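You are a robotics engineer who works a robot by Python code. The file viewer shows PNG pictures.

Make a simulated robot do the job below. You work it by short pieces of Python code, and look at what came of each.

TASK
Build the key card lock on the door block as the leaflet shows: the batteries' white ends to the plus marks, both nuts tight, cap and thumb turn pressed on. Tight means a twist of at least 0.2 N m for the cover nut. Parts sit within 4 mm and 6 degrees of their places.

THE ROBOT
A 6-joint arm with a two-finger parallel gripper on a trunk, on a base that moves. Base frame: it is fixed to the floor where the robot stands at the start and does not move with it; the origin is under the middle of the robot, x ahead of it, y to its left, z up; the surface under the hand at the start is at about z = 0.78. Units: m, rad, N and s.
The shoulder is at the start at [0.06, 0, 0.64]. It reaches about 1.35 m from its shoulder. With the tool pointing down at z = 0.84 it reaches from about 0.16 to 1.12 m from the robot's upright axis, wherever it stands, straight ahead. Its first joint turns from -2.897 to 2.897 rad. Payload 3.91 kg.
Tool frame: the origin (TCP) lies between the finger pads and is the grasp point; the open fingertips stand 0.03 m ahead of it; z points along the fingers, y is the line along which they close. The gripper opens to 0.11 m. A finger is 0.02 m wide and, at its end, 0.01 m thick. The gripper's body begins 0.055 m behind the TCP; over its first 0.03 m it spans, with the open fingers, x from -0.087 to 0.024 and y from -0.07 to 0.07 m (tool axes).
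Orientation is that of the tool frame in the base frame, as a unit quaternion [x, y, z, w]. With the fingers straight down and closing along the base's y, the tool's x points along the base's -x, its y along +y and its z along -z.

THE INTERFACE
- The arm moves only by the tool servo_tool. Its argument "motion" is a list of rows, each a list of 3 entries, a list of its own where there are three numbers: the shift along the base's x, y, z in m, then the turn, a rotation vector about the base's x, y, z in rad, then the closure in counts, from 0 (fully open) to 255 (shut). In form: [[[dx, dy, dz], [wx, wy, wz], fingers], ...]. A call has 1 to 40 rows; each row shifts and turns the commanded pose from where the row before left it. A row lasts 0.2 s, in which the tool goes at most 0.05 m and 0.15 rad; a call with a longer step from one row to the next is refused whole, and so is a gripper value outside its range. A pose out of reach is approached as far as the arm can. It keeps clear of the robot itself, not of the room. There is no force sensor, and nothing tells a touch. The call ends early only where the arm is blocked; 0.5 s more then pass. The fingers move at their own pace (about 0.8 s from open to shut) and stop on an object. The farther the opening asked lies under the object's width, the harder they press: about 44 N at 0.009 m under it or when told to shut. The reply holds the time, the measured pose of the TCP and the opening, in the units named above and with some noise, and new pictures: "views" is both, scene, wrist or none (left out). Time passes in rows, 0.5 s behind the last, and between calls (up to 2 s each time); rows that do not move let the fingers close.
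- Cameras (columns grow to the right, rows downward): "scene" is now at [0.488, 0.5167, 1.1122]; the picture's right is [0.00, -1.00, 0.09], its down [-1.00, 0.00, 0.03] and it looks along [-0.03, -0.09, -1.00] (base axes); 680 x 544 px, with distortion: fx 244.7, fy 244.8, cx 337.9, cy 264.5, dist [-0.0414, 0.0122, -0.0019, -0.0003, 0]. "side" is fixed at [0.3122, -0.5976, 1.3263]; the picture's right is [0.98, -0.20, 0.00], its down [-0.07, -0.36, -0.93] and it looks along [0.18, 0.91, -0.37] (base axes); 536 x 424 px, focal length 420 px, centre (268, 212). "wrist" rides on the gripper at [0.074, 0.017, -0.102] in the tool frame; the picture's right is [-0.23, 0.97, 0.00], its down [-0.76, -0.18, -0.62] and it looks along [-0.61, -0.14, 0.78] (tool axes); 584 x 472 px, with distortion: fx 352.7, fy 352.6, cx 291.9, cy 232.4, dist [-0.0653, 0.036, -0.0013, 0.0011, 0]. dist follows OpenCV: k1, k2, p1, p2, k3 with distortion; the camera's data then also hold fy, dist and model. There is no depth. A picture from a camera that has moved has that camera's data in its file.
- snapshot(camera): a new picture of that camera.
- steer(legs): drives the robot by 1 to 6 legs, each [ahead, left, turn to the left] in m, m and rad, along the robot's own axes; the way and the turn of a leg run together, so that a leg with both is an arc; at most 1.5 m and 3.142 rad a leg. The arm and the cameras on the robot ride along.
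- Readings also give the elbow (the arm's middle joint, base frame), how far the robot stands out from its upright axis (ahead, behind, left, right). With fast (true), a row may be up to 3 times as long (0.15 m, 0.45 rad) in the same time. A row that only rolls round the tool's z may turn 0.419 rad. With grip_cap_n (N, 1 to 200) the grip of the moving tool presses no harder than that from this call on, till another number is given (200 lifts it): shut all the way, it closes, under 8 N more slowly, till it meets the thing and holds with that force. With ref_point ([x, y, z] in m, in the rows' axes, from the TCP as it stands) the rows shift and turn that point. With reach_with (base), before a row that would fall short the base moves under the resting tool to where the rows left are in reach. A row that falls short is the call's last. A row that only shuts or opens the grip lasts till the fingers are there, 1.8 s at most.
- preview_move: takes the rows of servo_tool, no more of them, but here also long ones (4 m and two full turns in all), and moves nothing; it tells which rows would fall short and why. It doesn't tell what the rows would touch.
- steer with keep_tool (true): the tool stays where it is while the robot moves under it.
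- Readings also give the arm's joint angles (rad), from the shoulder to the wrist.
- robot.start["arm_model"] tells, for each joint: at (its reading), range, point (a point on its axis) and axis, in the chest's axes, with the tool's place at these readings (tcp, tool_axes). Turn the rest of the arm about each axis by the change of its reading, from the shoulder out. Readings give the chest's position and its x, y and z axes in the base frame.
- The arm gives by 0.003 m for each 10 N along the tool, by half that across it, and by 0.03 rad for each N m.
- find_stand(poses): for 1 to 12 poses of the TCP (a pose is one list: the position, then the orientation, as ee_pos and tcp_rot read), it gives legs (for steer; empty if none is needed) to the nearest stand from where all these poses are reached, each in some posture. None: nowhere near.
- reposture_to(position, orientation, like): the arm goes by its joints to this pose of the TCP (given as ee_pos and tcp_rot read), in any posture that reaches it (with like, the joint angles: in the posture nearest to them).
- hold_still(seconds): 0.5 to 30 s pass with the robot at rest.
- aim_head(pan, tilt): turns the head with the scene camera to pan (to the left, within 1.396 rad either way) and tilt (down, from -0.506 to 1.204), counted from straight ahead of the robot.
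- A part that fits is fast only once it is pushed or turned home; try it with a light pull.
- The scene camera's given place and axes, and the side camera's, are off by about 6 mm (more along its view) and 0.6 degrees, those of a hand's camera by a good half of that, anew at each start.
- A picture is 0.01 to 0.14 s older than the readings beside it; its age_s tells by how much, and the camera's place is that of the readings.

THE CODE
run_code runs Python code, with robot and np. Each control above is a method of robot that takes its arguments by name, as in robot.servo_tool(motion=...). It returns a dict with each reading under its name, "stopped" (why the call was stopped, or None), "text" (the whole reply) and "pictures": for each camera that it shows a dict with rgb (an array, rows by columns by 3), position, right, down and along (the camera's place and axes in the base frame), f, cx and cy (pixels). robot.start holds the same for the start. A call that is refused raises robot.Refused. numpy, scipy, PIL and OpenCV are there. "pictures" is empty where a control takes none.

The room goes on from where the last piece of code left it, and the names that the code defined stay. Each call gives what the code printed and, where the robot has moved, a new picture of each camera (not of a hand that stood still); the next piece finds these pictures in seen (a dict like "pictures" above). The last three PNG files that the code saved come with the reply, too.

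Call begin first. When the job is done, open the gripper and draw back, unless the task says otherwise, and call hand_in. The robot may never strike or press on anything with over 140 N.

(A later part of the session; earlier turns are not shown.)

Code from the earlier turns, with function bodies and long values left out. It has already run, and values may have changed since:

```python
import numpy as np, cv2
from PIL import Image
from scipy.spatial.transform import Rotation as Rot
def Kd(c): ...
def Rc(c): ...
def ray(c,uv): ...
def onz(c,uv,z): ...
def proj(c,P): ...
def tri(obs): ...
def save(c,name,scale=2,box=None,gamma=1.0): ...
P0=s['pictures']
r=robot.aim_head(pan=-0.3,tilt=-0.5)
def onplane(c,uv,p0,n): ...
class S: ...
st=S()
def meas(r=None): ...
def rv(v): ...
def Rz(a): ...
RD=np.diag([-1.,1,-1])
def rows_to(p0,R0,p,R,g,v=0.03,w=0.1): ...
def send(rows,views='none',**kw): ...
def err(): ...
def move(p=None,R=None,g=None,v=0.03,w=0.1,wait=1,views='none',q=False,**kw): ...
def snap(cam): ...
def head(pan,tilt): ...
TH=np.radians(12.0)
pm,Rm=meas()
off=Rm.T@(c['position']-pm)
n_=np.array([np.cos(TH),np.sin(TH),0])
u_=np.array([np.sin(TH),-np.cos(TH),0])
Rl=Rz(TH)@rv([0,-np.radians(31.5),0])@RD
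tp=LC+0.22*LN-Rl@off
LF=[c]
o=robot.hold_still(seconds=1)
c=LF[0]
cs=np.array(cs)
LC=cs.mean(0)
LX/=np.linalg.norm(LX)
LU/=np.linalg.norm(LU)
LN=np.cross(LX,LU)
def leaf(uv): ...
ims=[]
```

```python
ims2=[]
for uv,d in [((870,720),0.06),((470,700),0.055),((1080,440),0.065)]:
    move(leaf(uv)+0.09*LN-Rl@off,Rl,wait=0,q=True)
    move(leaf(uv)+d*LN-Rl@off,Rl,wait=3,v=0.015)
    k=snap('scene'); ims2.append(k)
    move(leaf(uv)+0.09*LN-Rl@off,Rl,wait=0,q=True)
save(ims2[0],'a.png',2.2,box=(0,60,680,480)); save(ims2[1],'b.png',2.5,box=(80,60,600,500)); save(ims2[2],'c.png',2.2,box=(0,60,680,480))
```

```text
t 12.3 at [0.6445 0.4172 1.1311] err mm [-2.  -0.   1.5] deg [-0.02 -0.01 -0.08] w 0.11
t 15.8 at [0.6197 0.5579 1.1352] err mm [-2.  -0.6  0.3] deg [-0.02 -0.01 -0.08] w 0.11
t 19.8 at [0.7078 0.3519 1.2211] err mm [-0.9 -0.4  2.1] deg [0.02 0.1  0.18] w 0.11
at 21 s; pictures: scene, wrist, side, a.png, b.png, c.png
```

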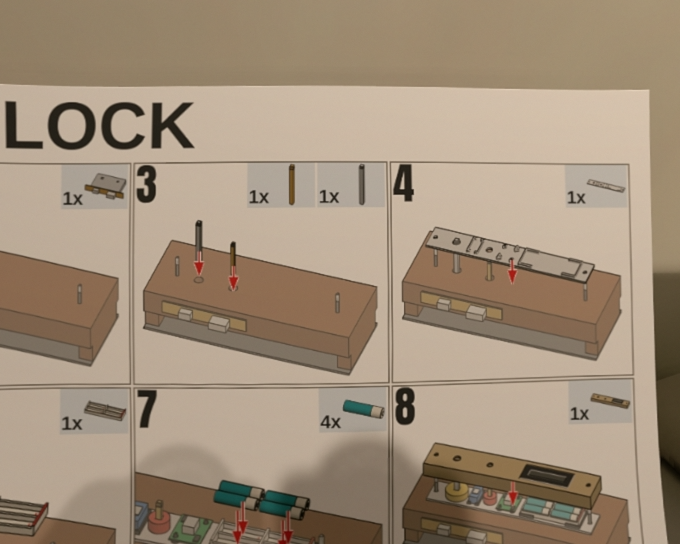

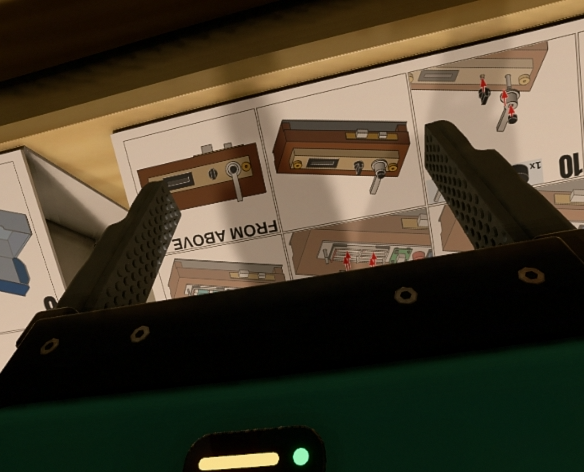

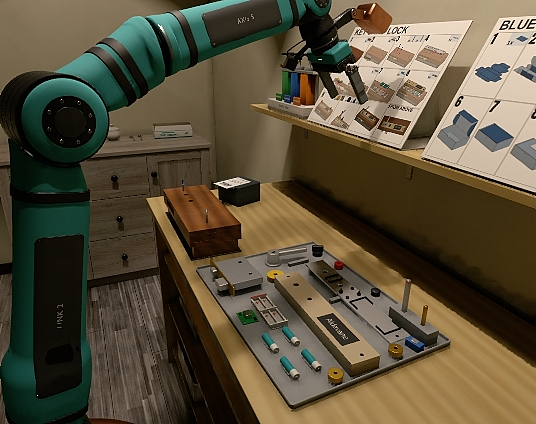

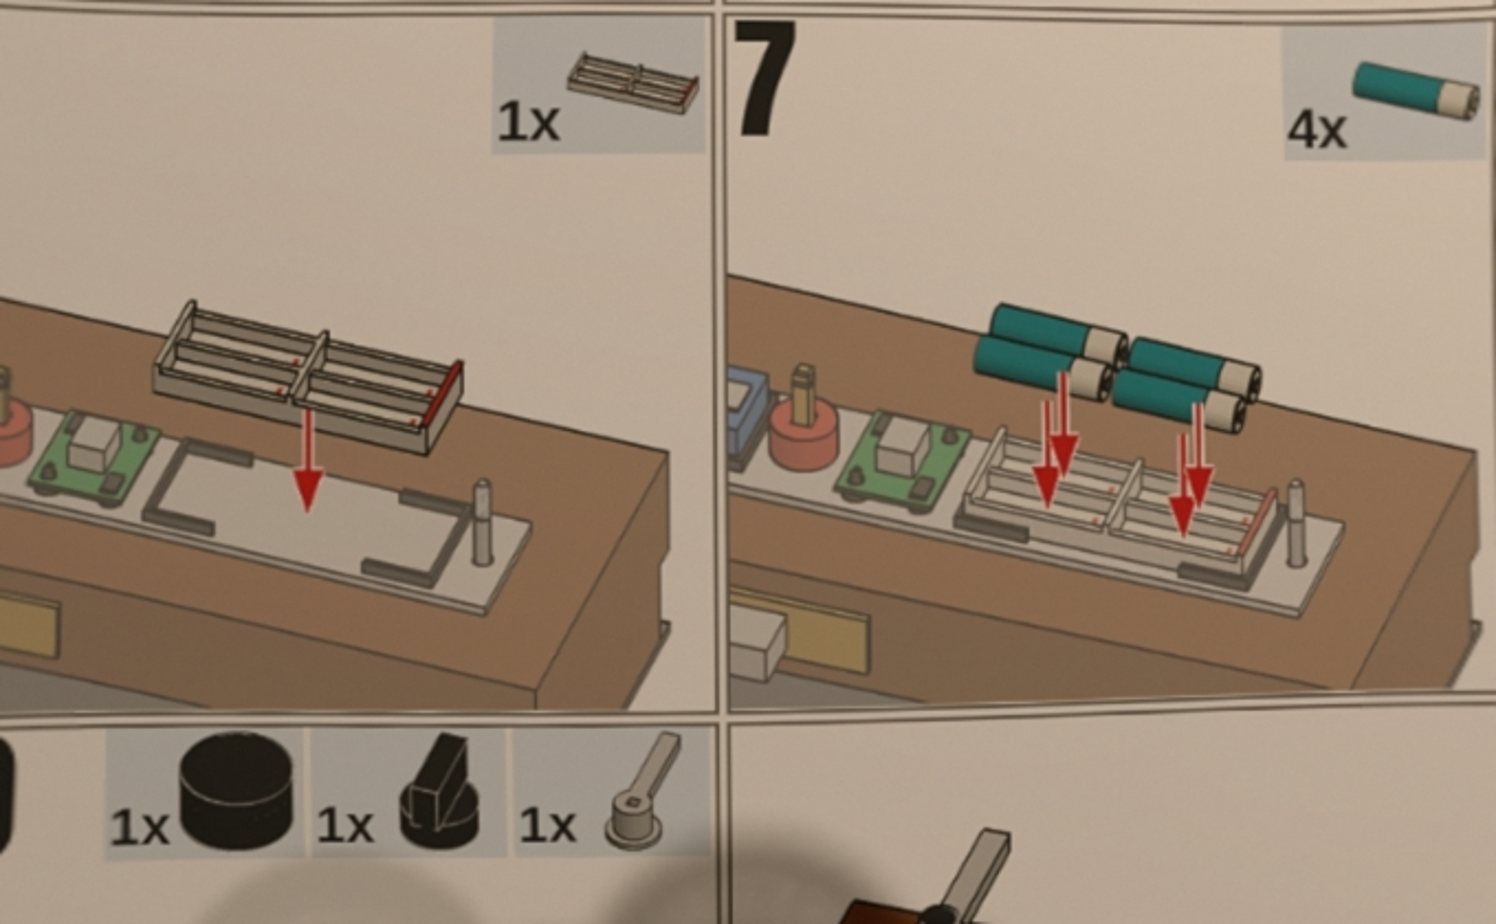

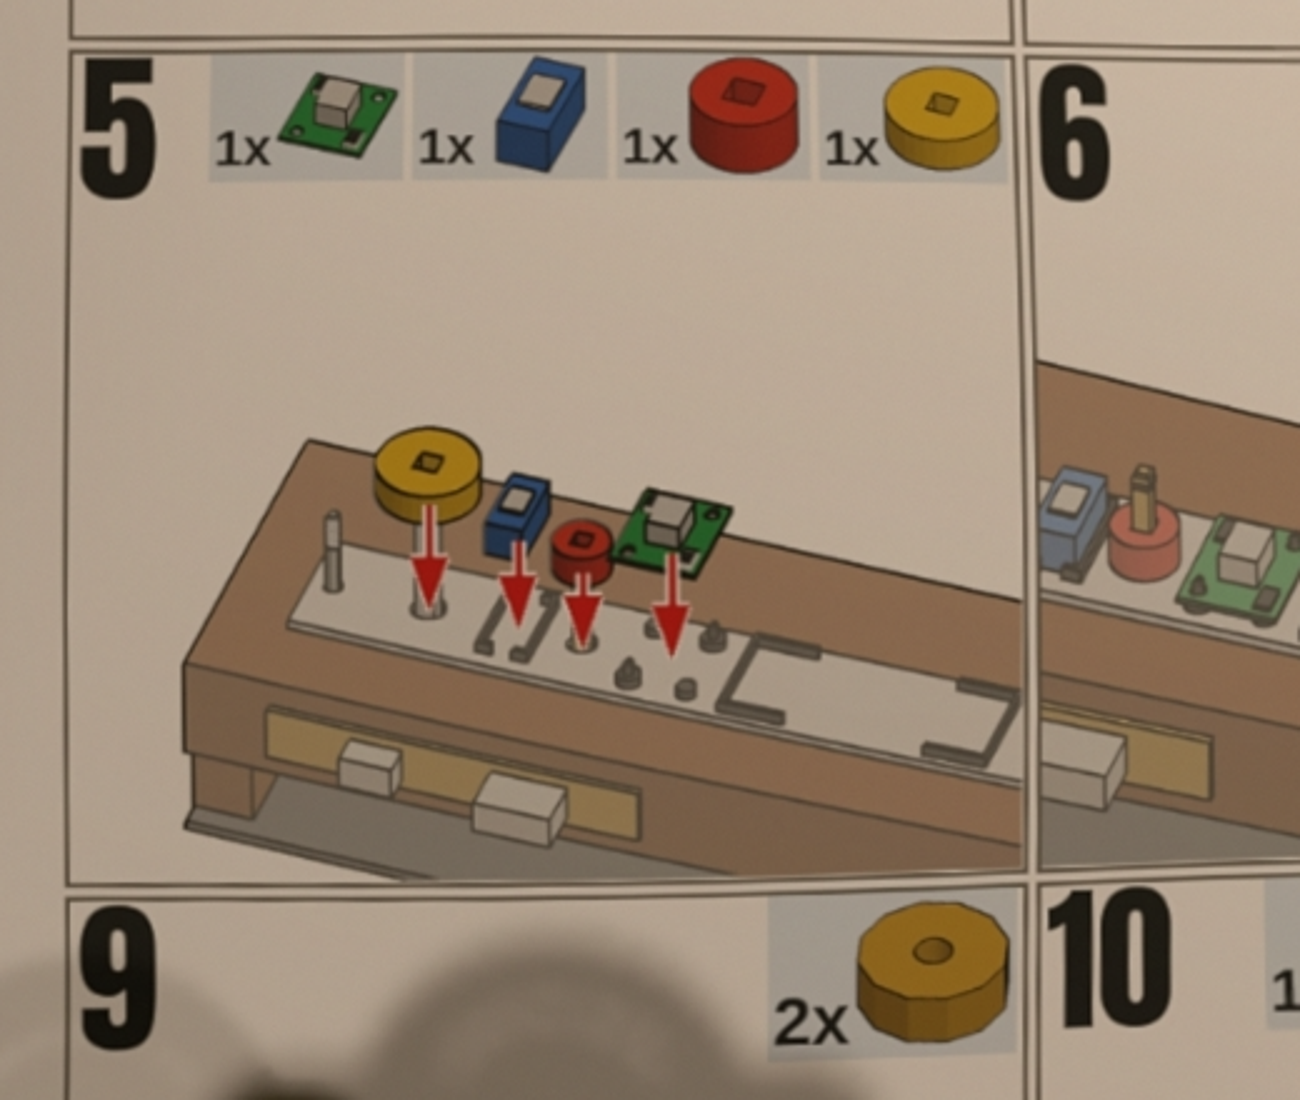

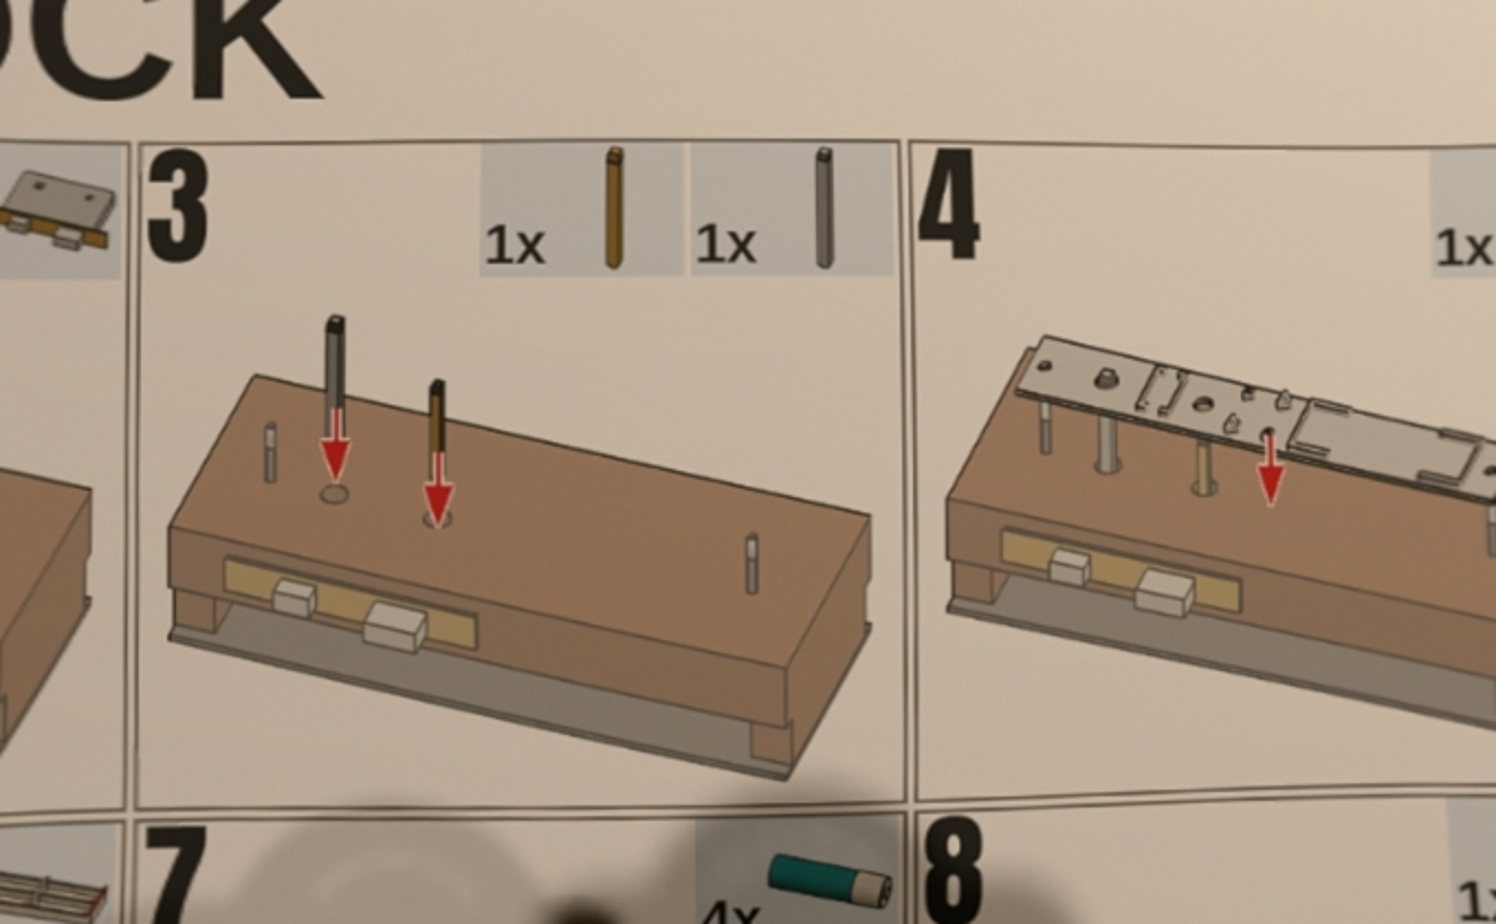

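```python
RT=Rz(TH)
def T2B(p): return np.array(p,float)@RT.T
def B2T(p): return np.array(p,float)@RT
def RY(deg): return Rz(TH+np.radians(deg))@RD
move([0.5,0.35,1.2],Rl,wait=0)
move([0.42,0.25,1.05],RY(0),wait=2)
hs=[]
for t in [0.0,0.3,0.6]:
    c=head(0,t); pm,Rm=meas(); print(st.r['head pan, tilt'],st.r['stopped'],Rm.T@(c['position']-pm)); hs.append(c)
save(hs[0],'a.png',2);save(hs[1],'b.png',1)
print(st.r['text'])
```

```text
t 22.7 at [0.4992 0.3485 1.2019] err mm [-0.8 -1.5  1.9] deg [ 0.07 -0.11  0.06] w 0.11
t 25.5 at [0.4165 0.2485 1.0538] err mm [-3.5 -1.5  3.8] deg [ 0.24 -0.09  0.06] w 0.11
[0.002, -0.002] None [-0.1117 -0.0003 -0.0333]
[0.002, 0.3] None [-0.082  -0.0004 -0.0302]
[0.002, 0.52] None [-0.0605 -0.0004 -0.0336]
t: 29.2
ee_pos: [0.4165, 0.2485, 1.0538]
tcp_rot: [-0.105, 0.994, 0.002, 0.001]
grip_width: 0.11
joint angles: [-0.607, -0.272, 0.0, 1.862, 0.002, 1.546, 0.394]
elbow: [-0.0349, -0.0647, 1.2207]
robot x, y, heading: [0.0001, 0.0021, 0.003]
stands out: [0.533, 0.305, 0.319, 0.305]
chest position: [0.0606, 0.0003, 0.6395]
chest axes: [[1.0, 0.0, -0.0016], [0.0, 1.0, -0.0004], [0.0016, 0.0004, 1.0]]
head pan, tilt: [0.002, 0.52]
cut short: leg 1
at 29 s; pictures: scene, wrist, side, a.png, b.png
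```

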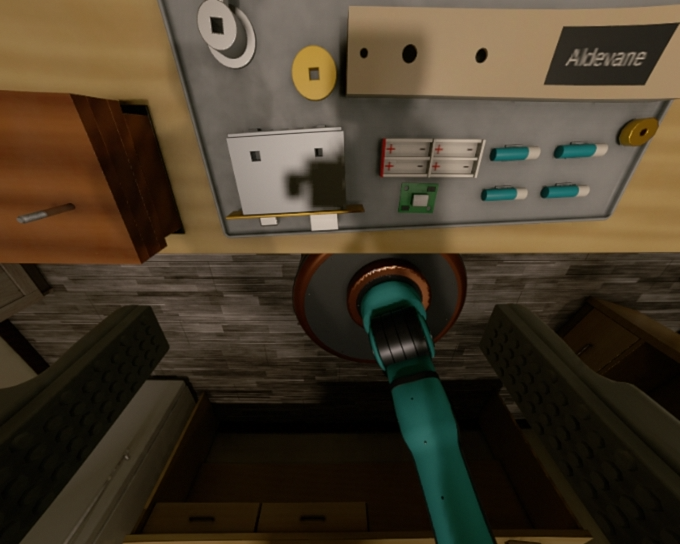

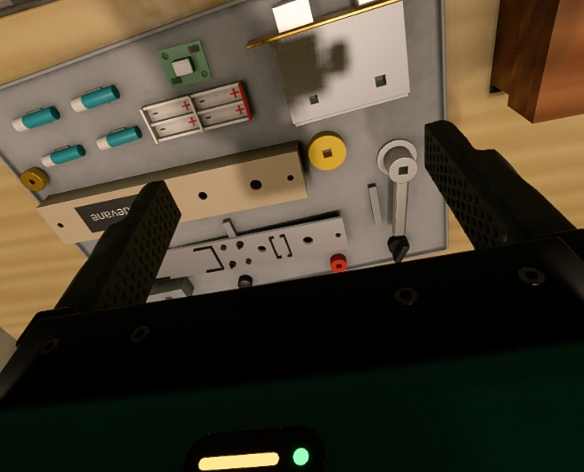

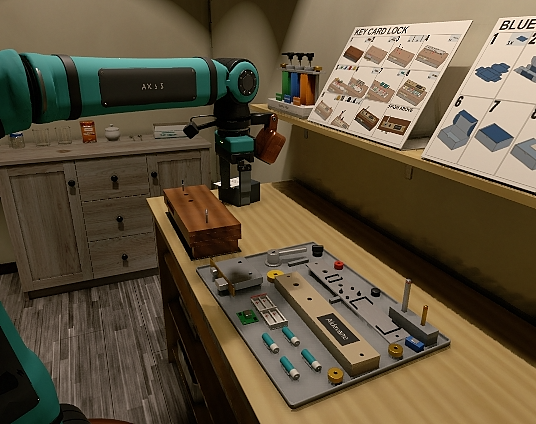

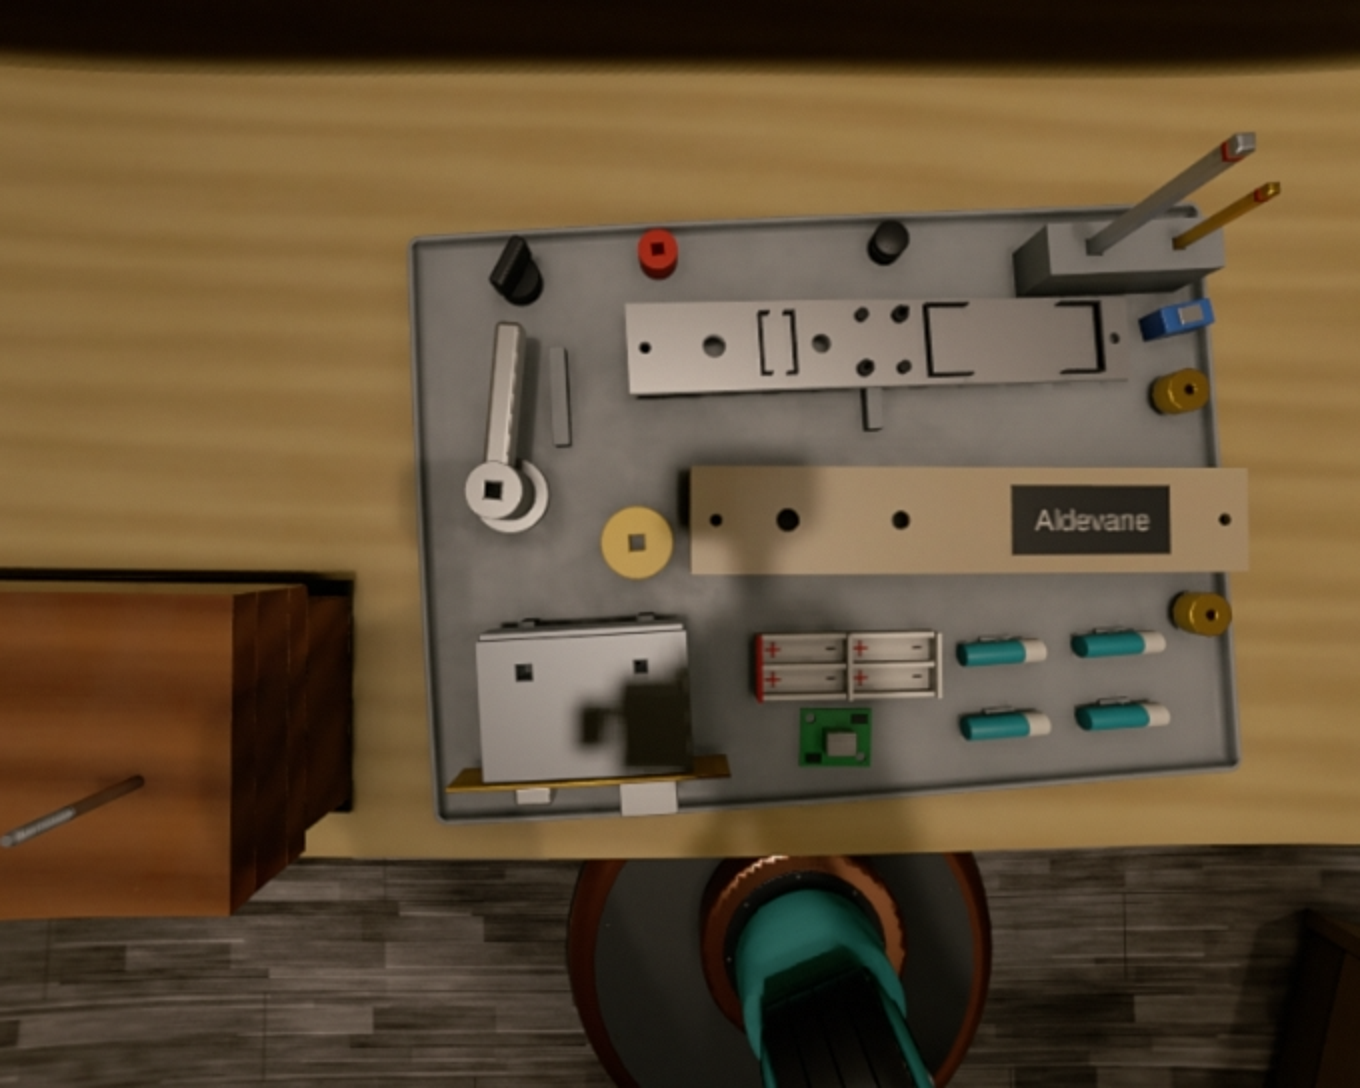

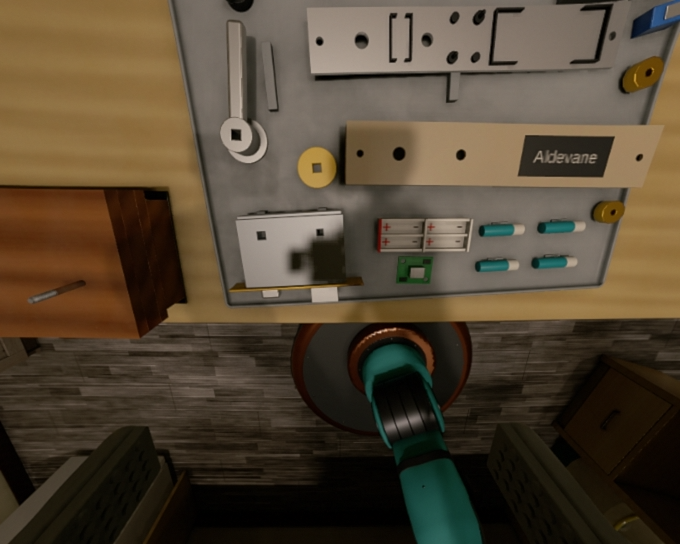

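```python
c=head(0,0.45); print(st.r['head pan, tilt'])
for i in range(3): move(wait=1)
p0=st.p.copy()
for d in [(1,0,0),(2,0,0),(3,0,0),(2,0,0),(1,0,0),(0,0,0),(0,1,0),(0,2,0),(0,1,0),(0,0,0),(0,0,-1),(0,0,-2),(0,0,-4),(0,0,-2),(0,0,0)]:
    print(d,end=' '); move(p0+np.array(d)*1e-3,wait=1)
```

```text
[0.002, 0.45]
t 30.7 at [0.4164 0.2485 1.0538] err mm [-3.6 -1.5  3.8] deg [ 0.24 -0.09  0.06] w 0.11
t 31.2 at [0.4164 0.2485 1.0538] err mm [-3.6 -1.5  3.8] deg [ 0.24 -0.09  0.06] w 0.11
t 31.7 at [0.4165 0.2485 1.0538] err mm [-3.5 -1.5  3.8] deg [ 0.24 -0.09  0.06] w 0.11
(1, 0, 0) t 32.3 at [0.4184 0.2492 1.0527] err mm [-2.6 -0.8  2.7] deg [ 0.24 -0.09  0.06] w 0.11
(2, 0, 0) t 32.9 at [0.4203 0.2483 1.0517] err mm [-1.7 -1.7  1.7] deg [ 0.24 -0.09  0.06] w 0.11
(3, 0, 0) t 33.4 at [0.42   0.248  1.0515] err mm [-3.  -2.   1.5] deg [ 0.24 -0.09  0.06] w 0.11
(2, 0, 0) t 33.9 at [0.42   0.248  1.0515] err mm [-2.  -2.   1.5] deg [ 0.24 -0.09  0.06] w 0.11
(1, 0, 0) t 34.5 at [0.4178 0.2488 1.0521] err mm [-3.2 -1.2  2.1] deg [ 0.24 -0.09  0.06] w 0.11
(0, 0, 0) t 34.9 at [0.4178 0.2488 1.0521] err mm [-2.2 -1.2  2.1] deg [ 0.24 -0.09  0.06] w 0.11
(0, 1, 0) t 35.5 at [0.4182 0.2495 1.0524] err mm [-1.8 -1.5  2.4] deg [ 0.24 -0.09  0.06] w 0.11
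(0, 2, 0) t 36.0 at [0.4175 0.2506 1.0512] err mm [-2.5 -1.4  1.2] deg [ 0.24 -0.09  0.06] w 0.11
(0, 1, 0) t 36.5 at [0.4177 0.2504 1.0517] err mm [-2.3 -0.6  1.7] deg [ 0.24 -0.09  0.06] w 0.11
(0, 0, 0) t 36.9 at [0.4181 0.2494 1.0521] err mm [-1.9 -0.6  2.1] deg [ 0.24 -0.09  0.06] w 0.11
(0, 0, -1) t 37.5 at [0.4202 0.2486 1.0507] err mm [ 0.2 -1.4  1.7] deg [ 0.24 -0.09  0.06] w 0.11
(0, 0, -2) t 38.2 at [0.4176 0.2485 1.0496] err mm [-2.4 -1.5  1.6] deg [ 0.24 -0.09  0.06] w 0.11
(0, 0, -4) t 38.7 at [0.4184 0.2493 1.0482] err mm [-1.6 -0.7  2.2] deg [ 0.24 -0.09  0.06] w 0.11
(0, 0, -2) t 39.2 at [0.4188 0.2499 1.0497] err mm [-1.2 -0.1  1.7] deg [ 0.24 -0.09  0.06] w 0.11
(0, 0, 0) t 39.7 at [0.4183 0.2471 1.0514] err mm [-1.7 -2.9  1.4] deg [ 0.24 -0.09  0.06] w 0.11
at 40 s; pictures: scene, wrist, side
```

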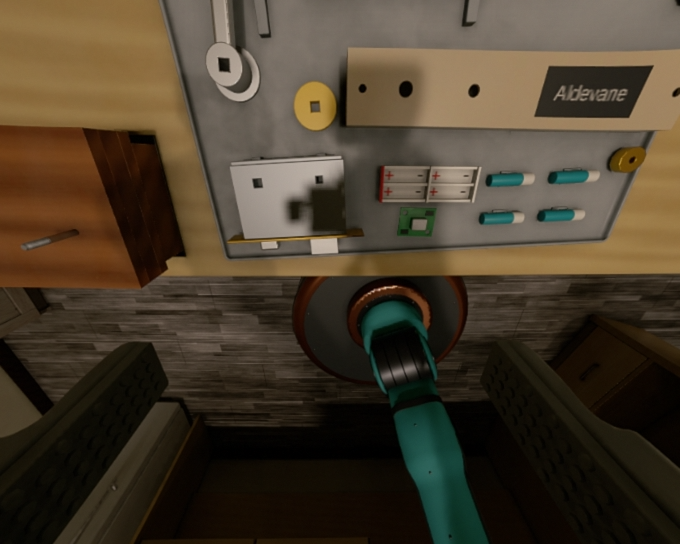

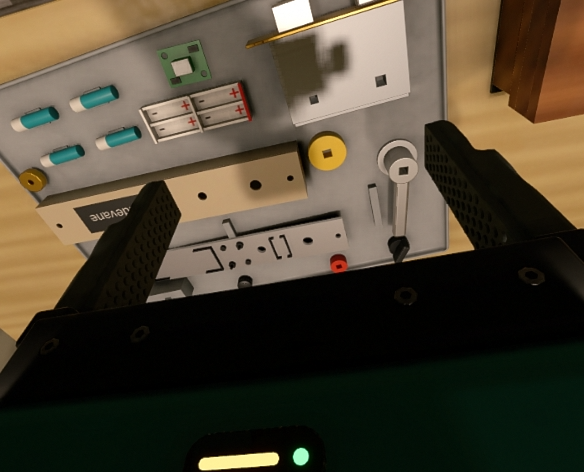

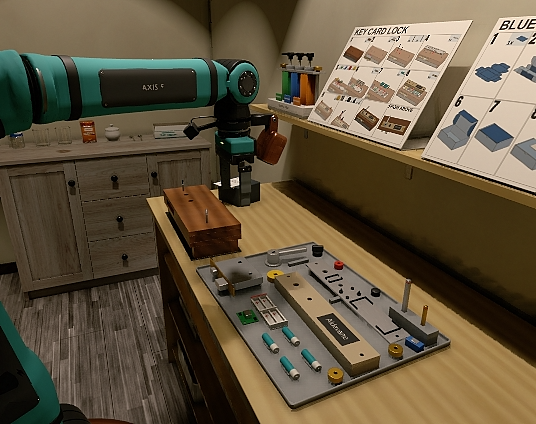

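```python
V=[]
def grab(tag=''):
    o=robot.servo_tool(motion=[[[0,0,0],[0,0,0],int(st.g)]],views='both'); st.r=o
    v=dict(tag=tag,cp=st.p.copy(),cR=st.R.copy(),mp=np.array(o['ee_pos']),mR=Rot.from_quat(o['tcp_rot']).as_matrix(),scene=o['pictures']['scene'],wrist=o['pictures']['wrist'],w=o['grip_width'],q=o['joint angles'],head=o['head pan, tilt'],t=o['t'],chest=(o['chest position'],o['chest axes']))
    V.append(v); return v
def RYt(yaw,tx=0,ty=0): return RT@rv(np.radians([tx,ty,0]))@RT.T@RY(yaw)
print(B2T(st.p))
print('shelf',B2T(tri([(LF[0],(340,447)),(ims[1],(340,540))])[0]) if 0 else '')
print('tray corners',B2T(onz(hs[0],[(206,120),(598,104),(618,383),(220,411)],0.792)))
print('spindle tops',B2T(tri([(hs[0],(621,70.5)),(P0['side'],(1226/3,838/3))])[0]),B2T(tri([(hs[0],(636,94)),(P0['side'],(1277/3,916/3))])[0]))
# shelf front edge, top side, from the side camera
print(B2T(onz(P0['side'],[(770/3,322/3),(1600/3,590/3)],1.113)))
print(B2T(onz(LF[0],[(100,446),(340,441),(640,436)],1.113)))
```

```text
[0.4628 0.1572 1.05  ]
shelf 
tray corners [[ 0.7496  0.321   0.792 ]
 [ 0.7714 -0.1663  0.792 ]
 [ 0.424  -0.192   0.792 ]
 [ 0.3901  0.3026  0.792 ]]
spindle tops [ 0.736  -0.0826  0.8868] [ 0.7383 -0.1338  0.856 ]
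[[ 0.7803  0.8405  1.113 ]
 [ 0.7916 -0.2559  1.113 ]]
[[0.7914 0.4939 1.113 ]
 [0.798  0.2821 1.113 ]
 [0.7997 0.0096 1.113 ]]
at 40 s; pictures: none, as the robot has not moved
```

```python
poses=[((0.55,0.15,1.0),0,0,0),((0.62,0.20,0.93),0,0,0),((0.62,0.05,0.93),0,0,0),((0.54,-0.04,0.93),0,0,0),((0.53,0.08,0.91),0,0,0),((0.53,0.21,0.91),0,0,0),
((0.53,0.18,0.95),-45,0,0),((0.54,0.12,0.95),-90,0,0),((0.60,0.0,0.96),-90,0,0),((0.55,0.05,0.95),-40,15,0),((0.55,0.10,0.95),0,-20,0),((0.52,0.10,0.95),0,0,-20),
((0.57,0.08,0.95),0,0,18),((0.55,0.08,0.95),45,0,0),((0.56,0.15,0.95),90,0,0),((0.58,0.0,0.96),90,12,0),((0.55,0.05,0.96),140,0,0),((0.55,0.1,0.97),70,0,-12),((0.55,0.1,0.97),0,18,0)]
for p,y,tx,ty in poses:
    move(T2B(p),RYt(y,tx,ty),wait=2)
    v=grab('cal')
def sheet(vs,cam,name,cols=3,sc=0.8):
    ims=[cv2.resize(v[cam]['rgb'],None,fx=sc,fy=sc,interpolation=cv2.INTER_AREA) for v in vs]
    while len(ims)%cols: ims.append(ims[0]*0)
    Image.fromarray(np.vstack([np.hstack(ims[i:i+cols]) for i in range(0,len(ims),cols)])).save(name)
sheet(V[:9],'scene','a.png'); sheet(V[:9],'wrist','b.png')
```

```text
t 40.9 at [0.5061 0.2595 1.0022] err mm [-0.7 -1.6  2.2] deg [0.11 0.01 0.06] w 0.11
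t 42.8 at [0.5626 0.3221 0.9322] err mm [-2.3 -2.4  2.2] deg [ 0.24 -0.09  0.06] w 0.11
t 44.5 at [0.5943 0.1771 0.9323] err mm [-1.8 -0.7  2.3] deg [ 0.35 -0.08  0.17] w 0.11
t 46.3 at [0.5345 0.0713 0.9319] err mm [-2.  -1.8  1.9] deg [ 0.24 -0.09  0.17] w 0.11
t 48.3 at [0.4996 0.1885 0.9114] err mm [-2.2  0.1  1.4] deg [ 0.01 -0.11  0.17] w 0.11
t 50.1 at [0.4738 0.3157 0.9111] err mm [-1.   0.1  1.1] deg [ 0.01 -0.11  0.17] w 0.11
t 52.5 at [0.4794 0.2867 0.9507] err mm [-1.6  0.4  0.7] deg [ 0.33 -0.1  -0.1 ] w 0.11
t 54.9 at [0.5031 0.2294 0.9508] err mm [-0.2 -0.3  0.8] deg [0.16 0.02 0.18] w 0.11
t 57.1 at [0.5873 0.1222 0.9623] err mm [ 0.4 -2.5  2.3] deg [0.23 0.11 0.18] w 0.11
t 59.8 at [0.5274 0.1629 0.9515] err mm [-0.2 -0.4  1.5] deg [ 0.04 -0.15 -0.04] w 0.11
t 62.6 at [0.5172 0.2118 0.9517] err mm [ 0.  -0.4  1.7] deg [0.17 0.28 0.07] w 0.11
t 64.5 at [0.4884 0.2053 0.9516] err mm [ 0.6 -0.6  1.6] deg [ 0.1   0.1  -0.09] w 0.11
t 66.8 at [0.5394 0.1968 0.9514] err mm [-1.5  0.   1.4] deg [ 0.38 -0.02 -0.08] w 0.11
t 69.4 at [0.5212 0.19   0.9511] err mm [-0.1 -2.6  1.1] deg [0.14 0.47 0.13] w 0.11
t 71.9 at [0.5155 0.2636 0.9505] err mm [-1.1  0.4  0.5] deg [-0.16 -0.02  0.02] w 0.11
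t 73.8 at [0.5662 0.1178 0.9601] err mm [-1.1 -2.8  0.1] deg [-0.14  0.5   0.21] w 0.11
t 76.4 at [0.5281 0.1606 0.9614] err mm [ 0.5 -2.7  1.4] deg [-0.28  0.31 -0.13] w 0.11
t 79.8 at [0.5167 0.2109 0.9727] err mm [-0.5 -1.3  2.7] deg [0.16 0.07 0.27] w 0.11
t 83.4 at [0.5183 0.2119 0.9717] err mm [ 1.1 -0.3  1.7] deg [0.26 0.22 0.  ] w 0.11
at 84 s; pictures: scene, wrist, side, a.png, b.png
```

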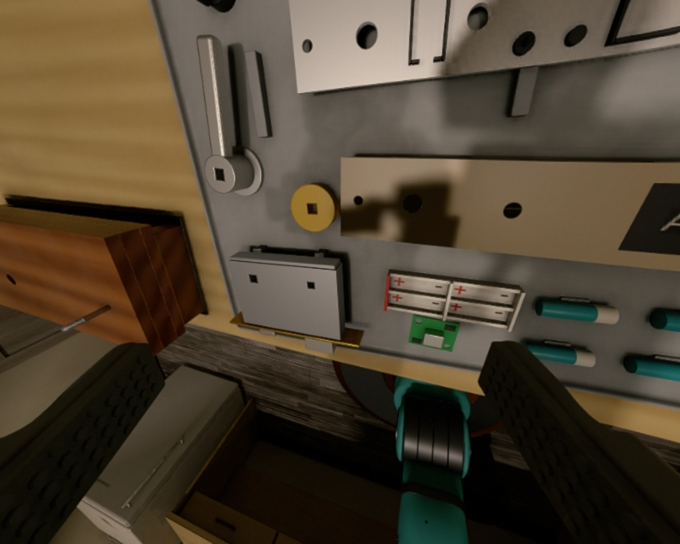

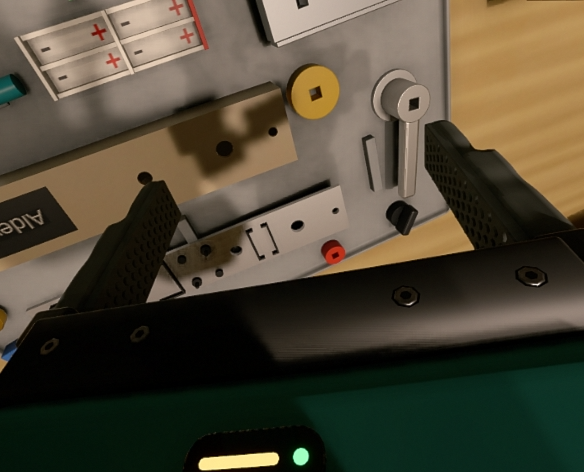

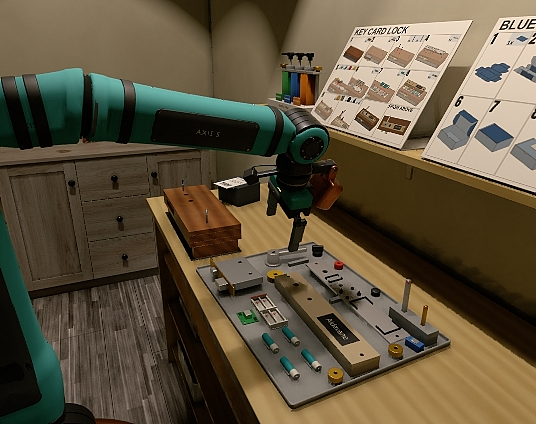

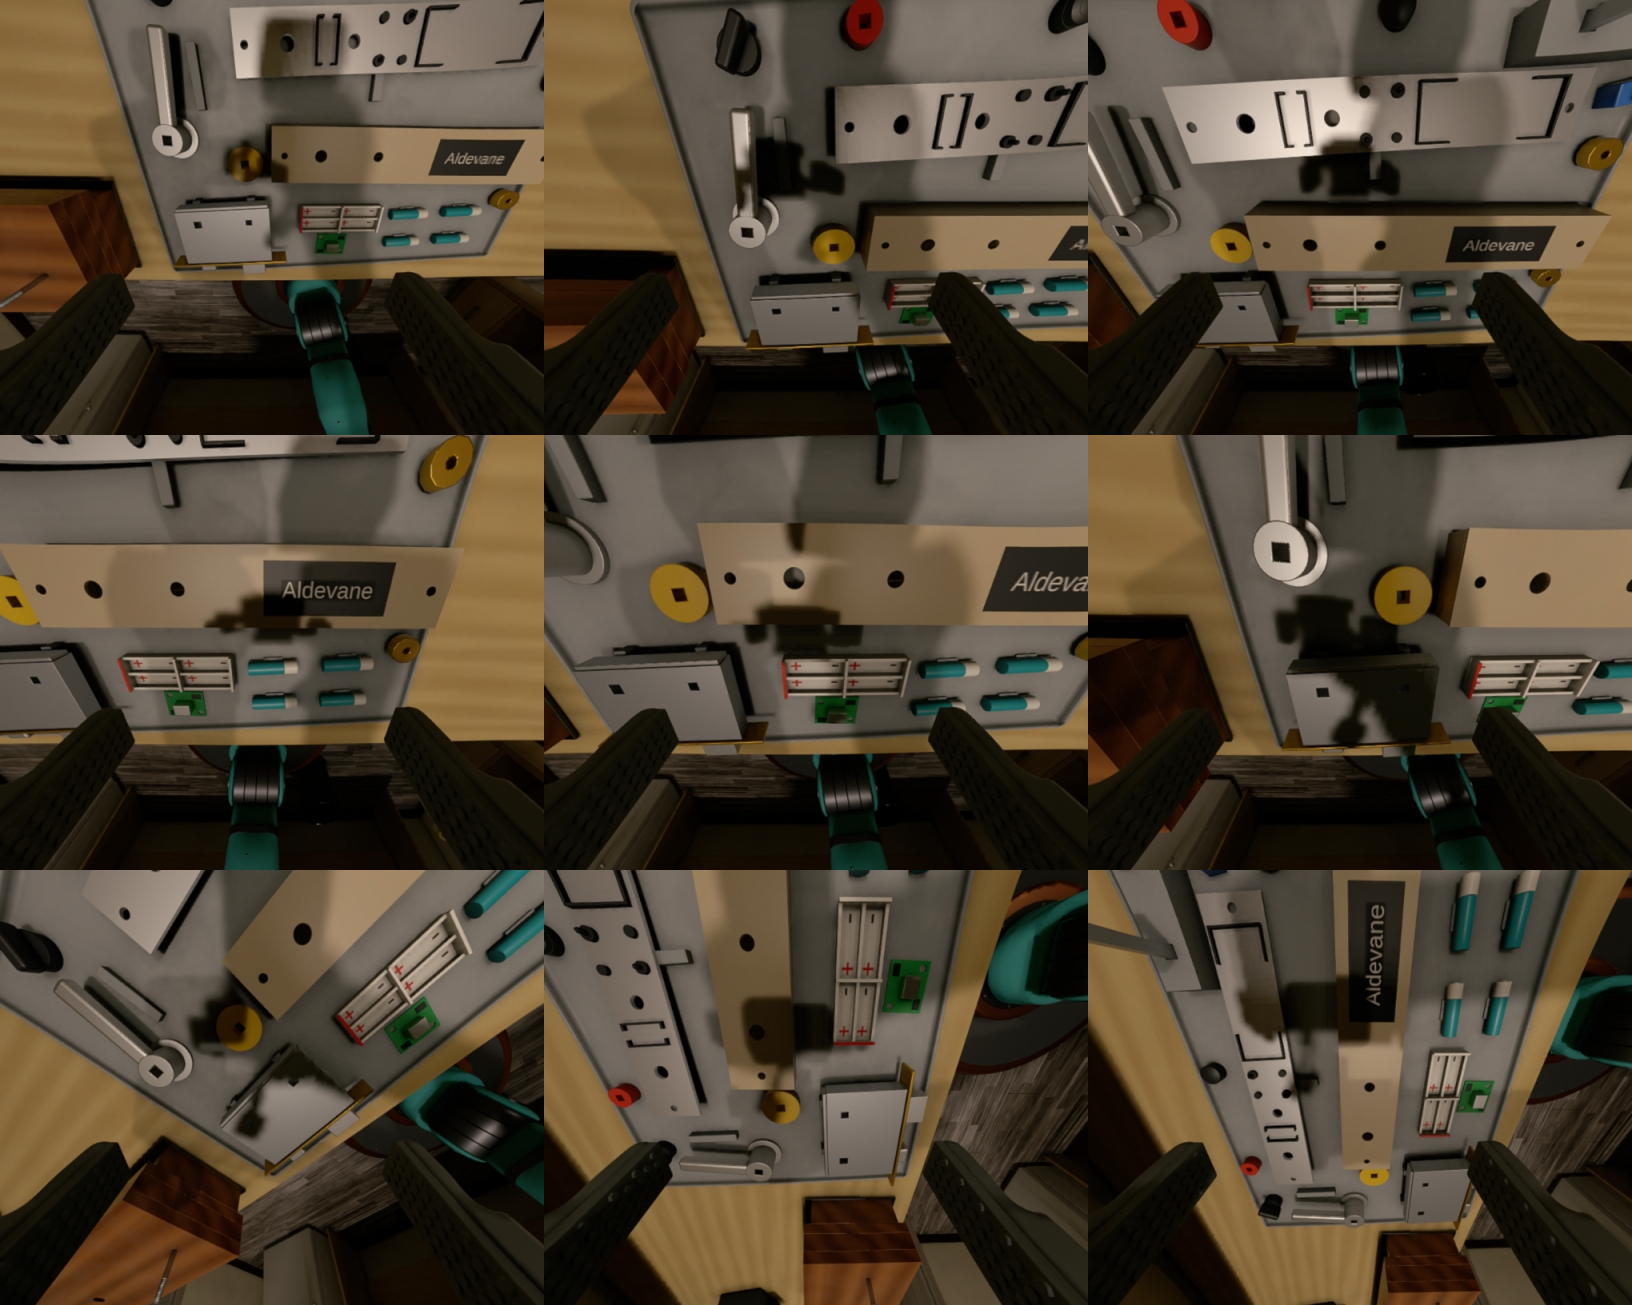

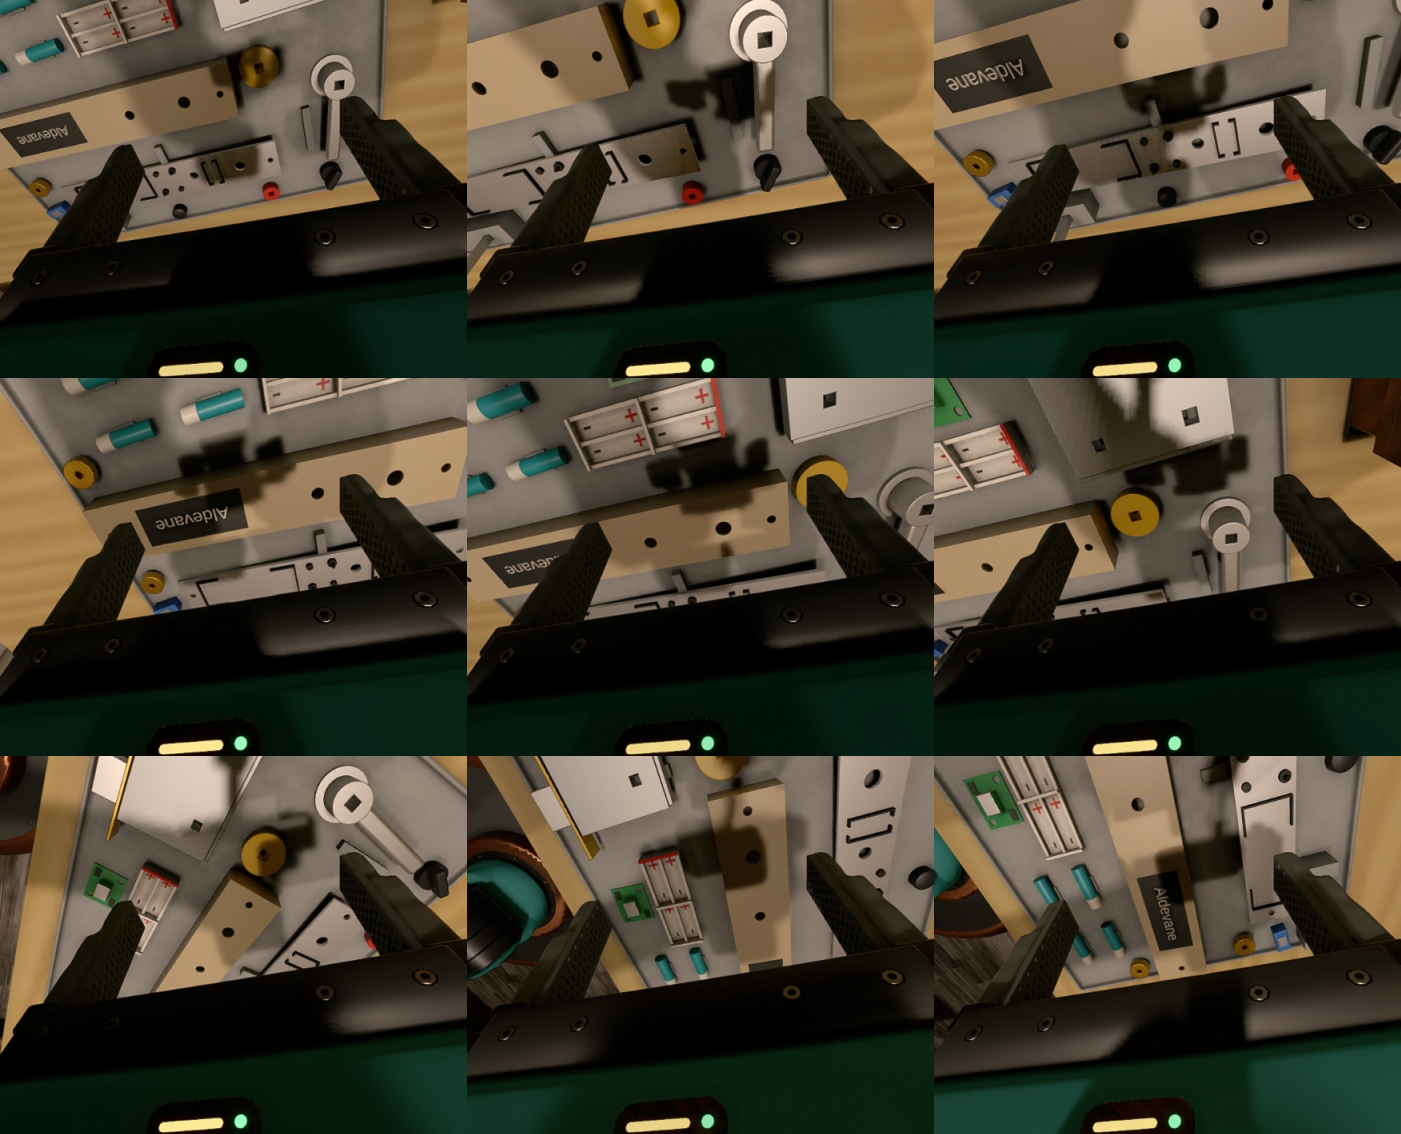

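```python
# nominal mounts
CAL={}
for cam in ['scene','wrist']:
    ts=[v['mR'].T@(v[cam]['position']-v['mp']) for v in V]
    Rs=Rot.from_matrix([v['mR'].T@Rc(v[cam]) for v in V])
    CAL[cam]=(np.mean(ts,0),Rs.mean().as_matrix()); print(cam,np.mean(ts,0),np.std(ts,0))
CAL0={k:(a.copy(),b.copy()) for k,(a,b) in CAL.items()}
BIAS=np.mean([v['mp']-v['cp'] for v in V],0); print(BIAS,np.std([v['mp']-v['cp'] for v in V],0))
def tpose(v):
    if 'p' in v: return v['p'],v['R']
    return v['cp']+BIAS,v['cR']
def mk(c,p,R,cam):
    t,Rm=CAL[cam]; Rw=RT.T@R@Rm
    d=dict(c); d['position']=RT.T@(p+R@t); d['right'],d['down'],d['along']=Rw.T; d['cam']=cam
    return d
def CT(v,cam):   # camera in table frame
    p,R=tpose(v); return mk(v[cam],p,R,cam)
def warp(c,P):
    uv=proj(c,P.reshape(-1,3)).reshape(P.shape[:2]+(2,)).astype(np.float32)
    return cv2.remap(c['rgb'],uv[...,0],uv[...,1],cv2.INTER_CUBIC),uv
def ortho(c,ctr,hx,hy=None,res=2e-4):
    hy=hy or hx
    xs=ctr[0]-np.arange(-round(hx/res),round(hx/res)+1)*res; ys=ctr[1]-np.arange(-round(hy/res),round(hy/res)+1)*res
    P=np.stack(np.broadcast_arrays(xs[:,None],ys[None,:],ctr[2]),-1)
    return warp(c,P)
MASK={}
m=np.ones((544,680),np.uint8); cv2.fillPoly(m,[np.array([(0,425),(110,335),(160,335),(172,385),(60,544),(0,544)]),np.array([(680,440),(530,335),(485,335),(472,385),(600,544),(680,544)])],0); MASK['scene']=m
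m=np.ones((472,584),np.uint8); cv2.fillPoly(m,[np.array([(0,335),(30,300),(95,232),(140,175),(168,174),(188,212),(160,288),(465,240),(418,168),(420,115),(452,113),(505,145),(584,225),(584,472),(0,472)])],0); MASK['wrist']=m
h0=dict(hs[0]); h0['position']=B2T(h0['position']); 
for k in ['right','down','along']: h0[k]=B2T(h0[k])
LM0={'cv1':(716,520),'cv2':(788,520),'cv3':(901,520),'cv4':(1224,519),'lab1':(1013,487),'lab2':(1013,553),'lab3':(1169,487),'lab4':(1169,553),'txt':(1050,521),'txt2':(1130,521),
'case1':(524,672),'case2':(641,666),'yel':(637,542),'lev':(493,490),'pl1':(645,348),'pl2':(713,346),'pl3':(821,343),'plus1':(772,649),'plus2':(772,679),'plus3':(860,648),'plus4':(860,678),'min1':(917,648),'min2':(917,677),'red':(657,249),'nut1':(1189,389),'nut2':(1211,615),'pcb':(860,718),'pl4':(1115,338)}
def gray(im): 
    g=np.log(im.astype(np.float32).mean(2)+15); return g
LM={}
for k,uv in LM0.items():
    uv=np.array(uv)/2-0.25; best=[]
    for z in np.arange(0.78,0.85,0.002):
        P=onz(h0,uv,z); t=gray(ortho(h0,P,0.008,res=5e-4)[0]); sc=[]
        for v in V:
            for cam in ['scene','wrist']:
                c=CT(v,cam); q=proj(c,P); H,W=MASK[cam].shape
                if not(15<q[0]<W-15 and 15<q[1]<H-15 and MASK[cam][int(q[1]),int(q[0])]): continue
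                sc.append(cv2.matchTemplate(gray(ortho(c,P,0.011,res=5e-4)[0]),t,cv2.TM_CCOEFF_NORMED).max())
        best.append((np.mean(sc),z,len(sc)))
    b=max(best); LM[k]=onz(h0,uv,b[1]); print(k,LM[k],np.round(b,2))
```

```text
scene [-0.0657 -0.     -0.0328] [0.0007 0.0005 0.0005]
wrist [ 0.0734  0.0172 -0.1029] [0.0012 0.001  0.0006]
[-0.0007 -0.001   0.0015] [0.0009 0.0011 0.0007]
cv1 [0.5769 0.1355 0.818 ] [ 0.37  0.82 34.  ]
cv2 [0.5772 0.094  0.81  ] [ 0.46  0.81 34.  ]
cv3 [0.5773 0.0291 0.81  ] [ 0.5   0.81 34.  ]
cv4 [ 0.5778 -0.1626  0.81  ] [ 0.38  0.81 11.  ]
lab1 [ 0.5963 -0.0364  0.81  ] [ 0.68  0.81 27.  ]
lab2 [ 0.5586 -0.0323  0.816 ] [ 0.72  0.82 25.  ]
lab3 [ 0.5961 -0.1255  0.814 ] [ 0.69  0.81 18.  ]
lab4 [ 0.5582 -0.1277  0.812 ] [ 0.69  0.81 16.  ]
txt [ 0.5768 -0.0583  0.81  ] [ 0.37  0.81 22.  ]
txt2 [ 0.5766 -0.1025  0.814 ] [ 0.65  0.81 19.  ]
case1 [0.4928 0.241  0.82  ] [ 0.54  0.82 18.  ]
case2 [0.4967 0.1765 0.82  ] [ 0.45  0.82 26.  ]
yel [0.5642 0.181  0.794 ] [ 0.37  0.79 30.  ]
lev [0.5929 0.2575 0.822 ] [ 0.45  0.82 21.  ]
pl1 [0.678 0.176 0.802] [ 0.37  0.8  23.  ]
pl2 [0.6823 0.1356 0.794 ] [ 0.46  0.79 24.  ]
pl3 [0.6876 0.0679 0.786 ] [ 0.46  0.79 25.  ]
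plus1 [0.4995 0.0993 0.792 ] [ 0.48  0.79 30.  ]
plus2 [0.4921 0.1061 0.828 ] [ 0.43  0.83 28.  ]
plus3 [0.4999 0.0456 0.792 ] [ 0.38  0.79 29.  ]
plus4 [0.484  0.0484 0.8   ] [ 0.49  0.8  28.  ]
min1 [0.4992 0.0095 0.79  ] [ 0.47  0.79 28.  ]
min2 [0.4819 0.0103 0.792 ] [ 0.55  0.79 26.  ]
red [0.7452 0.1698 0.788 ] [ 0.39  0.79 17.  ]
nut1 [ 0.6543 -0.1439  0.808 ] [ 0.36  0.81 14.  ]
nut2 [ 0.5186 -0.1753  0.792 ] [ 0.44  0.79 14.  ]
pcb [0.457  0.0452 0.792 ] [ 0.57  0.79 23.  ]
pl4 [ 0.6791 -0.0886  0.82  ] [ 0.39  0.82 11.  ]
at 84 s; pictures: none, as the robot has not moved
```

```python
for cam in ['scene','wrist']:
    ts=[v['cR'].T@(v[cam]['position']-v['cp']-BIAS) for v in V]
    Rs=Rot.from_matrix([v['cR'].T@Rc(v[cam]) for v in V])
    print(cam,np.mean(ts,0),np.std(ts,0),np.degrees((Rs*Rs.mean().inv()).as_rotvec().std(0)))
    Rs=Rot.from_matrix([v['mR'].T@Rc(v[cam]) for v in V]); print(np.degrees((Rs*Rs.mean().inv()).as_rotvec().std(0)))
for v in V: print(np.round((v['scene']['position']-v['cp']-v['cR']@CAL['scene'][0])*1e3,1),np.round((v['wrist']['position']-v['cp']-v['cR']@CAL['wrist'][0])*1e3,1),np.round((v['mp']-v['cp'])*1e3,1),v['head'])
ims=[ortho(CT(v,cam),LM['cv2'],0.05,res=5e-4)[0] for cam in ['scene','wrist'] for v in V[:18]]
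Image.fromarray(np.vstack([np.hstack(ims[i:i+9]) for i in range(0,36,9)])).save('a.png')
```

```text
scene [-0.0654  0.0003 -0.0328] [0.0009 0.0006 0.0006] [0.1521 0.1551 0.1198]
[0.0661 0.0785 0.0603]
wrist [ 0.0737  0.0171 -0.1029] [0.0013 0.0012 0.0007] [0.1476 0.1502 0.1165]
[0.0905 0.0849 0.056 ]
[-0.6 -1.2  1.2] [ 0.2 -0.9  1.1] [-0.4 -1.7  2.1] [0.002, 0.45]
[-2.1 -2.1  1.6] [-1.2 -2.5  2.2] [-2.2 -2.4  2.1] [0.002, 0.45]
[-2.1 -1.1  2.4] [-1.9 -2.1  2.8] [-1.8 -0.5  2.3] [0.002, 0.45]
[-2.8 -0.9  2.6] [-2.2 -0.3  1.8] [-2.2 -1.8  2. ] [0.002, 0.45]
[-2.5 -0.5  1.7] [-2.5 -0.6  1.4] [-2.   0.1  1.4] [0.002, 0.45]
[-1.   0.4  1.5] [-1.6 -0.4  1.6] [-0.8  0.4  0.7] [0.002, 0.45]
[-0.6 -0.4  1.2] [ 0.  -0.2  1.9] [-1.6  0.5  0.7] [0.002, 0.45]
[ 0.  -0.7  0.9] [ 1.  -0.5  1.7] [-0.2 -0.3  0.8] [0.002, 0.45]
[ 0.7 -1.1  1. ] [0.5 0.9 1.6] [ 0.4 -2.4  2.3] [0.002, 0.45]
[-0.9 -0.8  1.9] [-1.4 -0.1  2.3] [-0.2 -0.4  1.4] [0.002, 0.45]
[ 0.2 -0.6  2. ] [ 0.8 -0.   1.8] [-0.1 -0.4  1.7] [0.002, 0.45]
[ 0.6 -0.8  1.1] [ 1.4 -0.5  1.3] [ 0.4 -0.7  1.7] [0.002, 0.45]
[-0.6  0.4  1.3] [-0.9 -0.9  1.2] [-1.5  0.4  1.5] [0.002, 0.45]
[-0.4 -1.3  0.8] [ 1.2 -1.7  0.6] [-0.3 -2.6  1.1] [0.002, 0.45]
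[-1.5 -0.4  0.7] [-1.3  0.6  0.7] [-1.1  0.4  0.5] [0.002, 0.45]
[-0.9 -1.6  0.5] [ 1.2 -0.4  1. ] [-1.  -2.7 -0. ] [0.002, 0.45]
[ 0.2 -1.2  1.4] [ 2.6 -1.2  0.6] [ 0.3 -2.6  1.5] [0.002, 0.45]
[-1.  -1.9  2.5] [ 1.4 -2.3  2.1] [-0.4 -1.4  2.5] [0.002, 0.45]
[ 0.2 -1.5  1.7] [ 0.1 -1.4  2.7] [ 0.9 -0.5  2.1] [0.002, 0.45]
at 84 s; pictures: a.png
```

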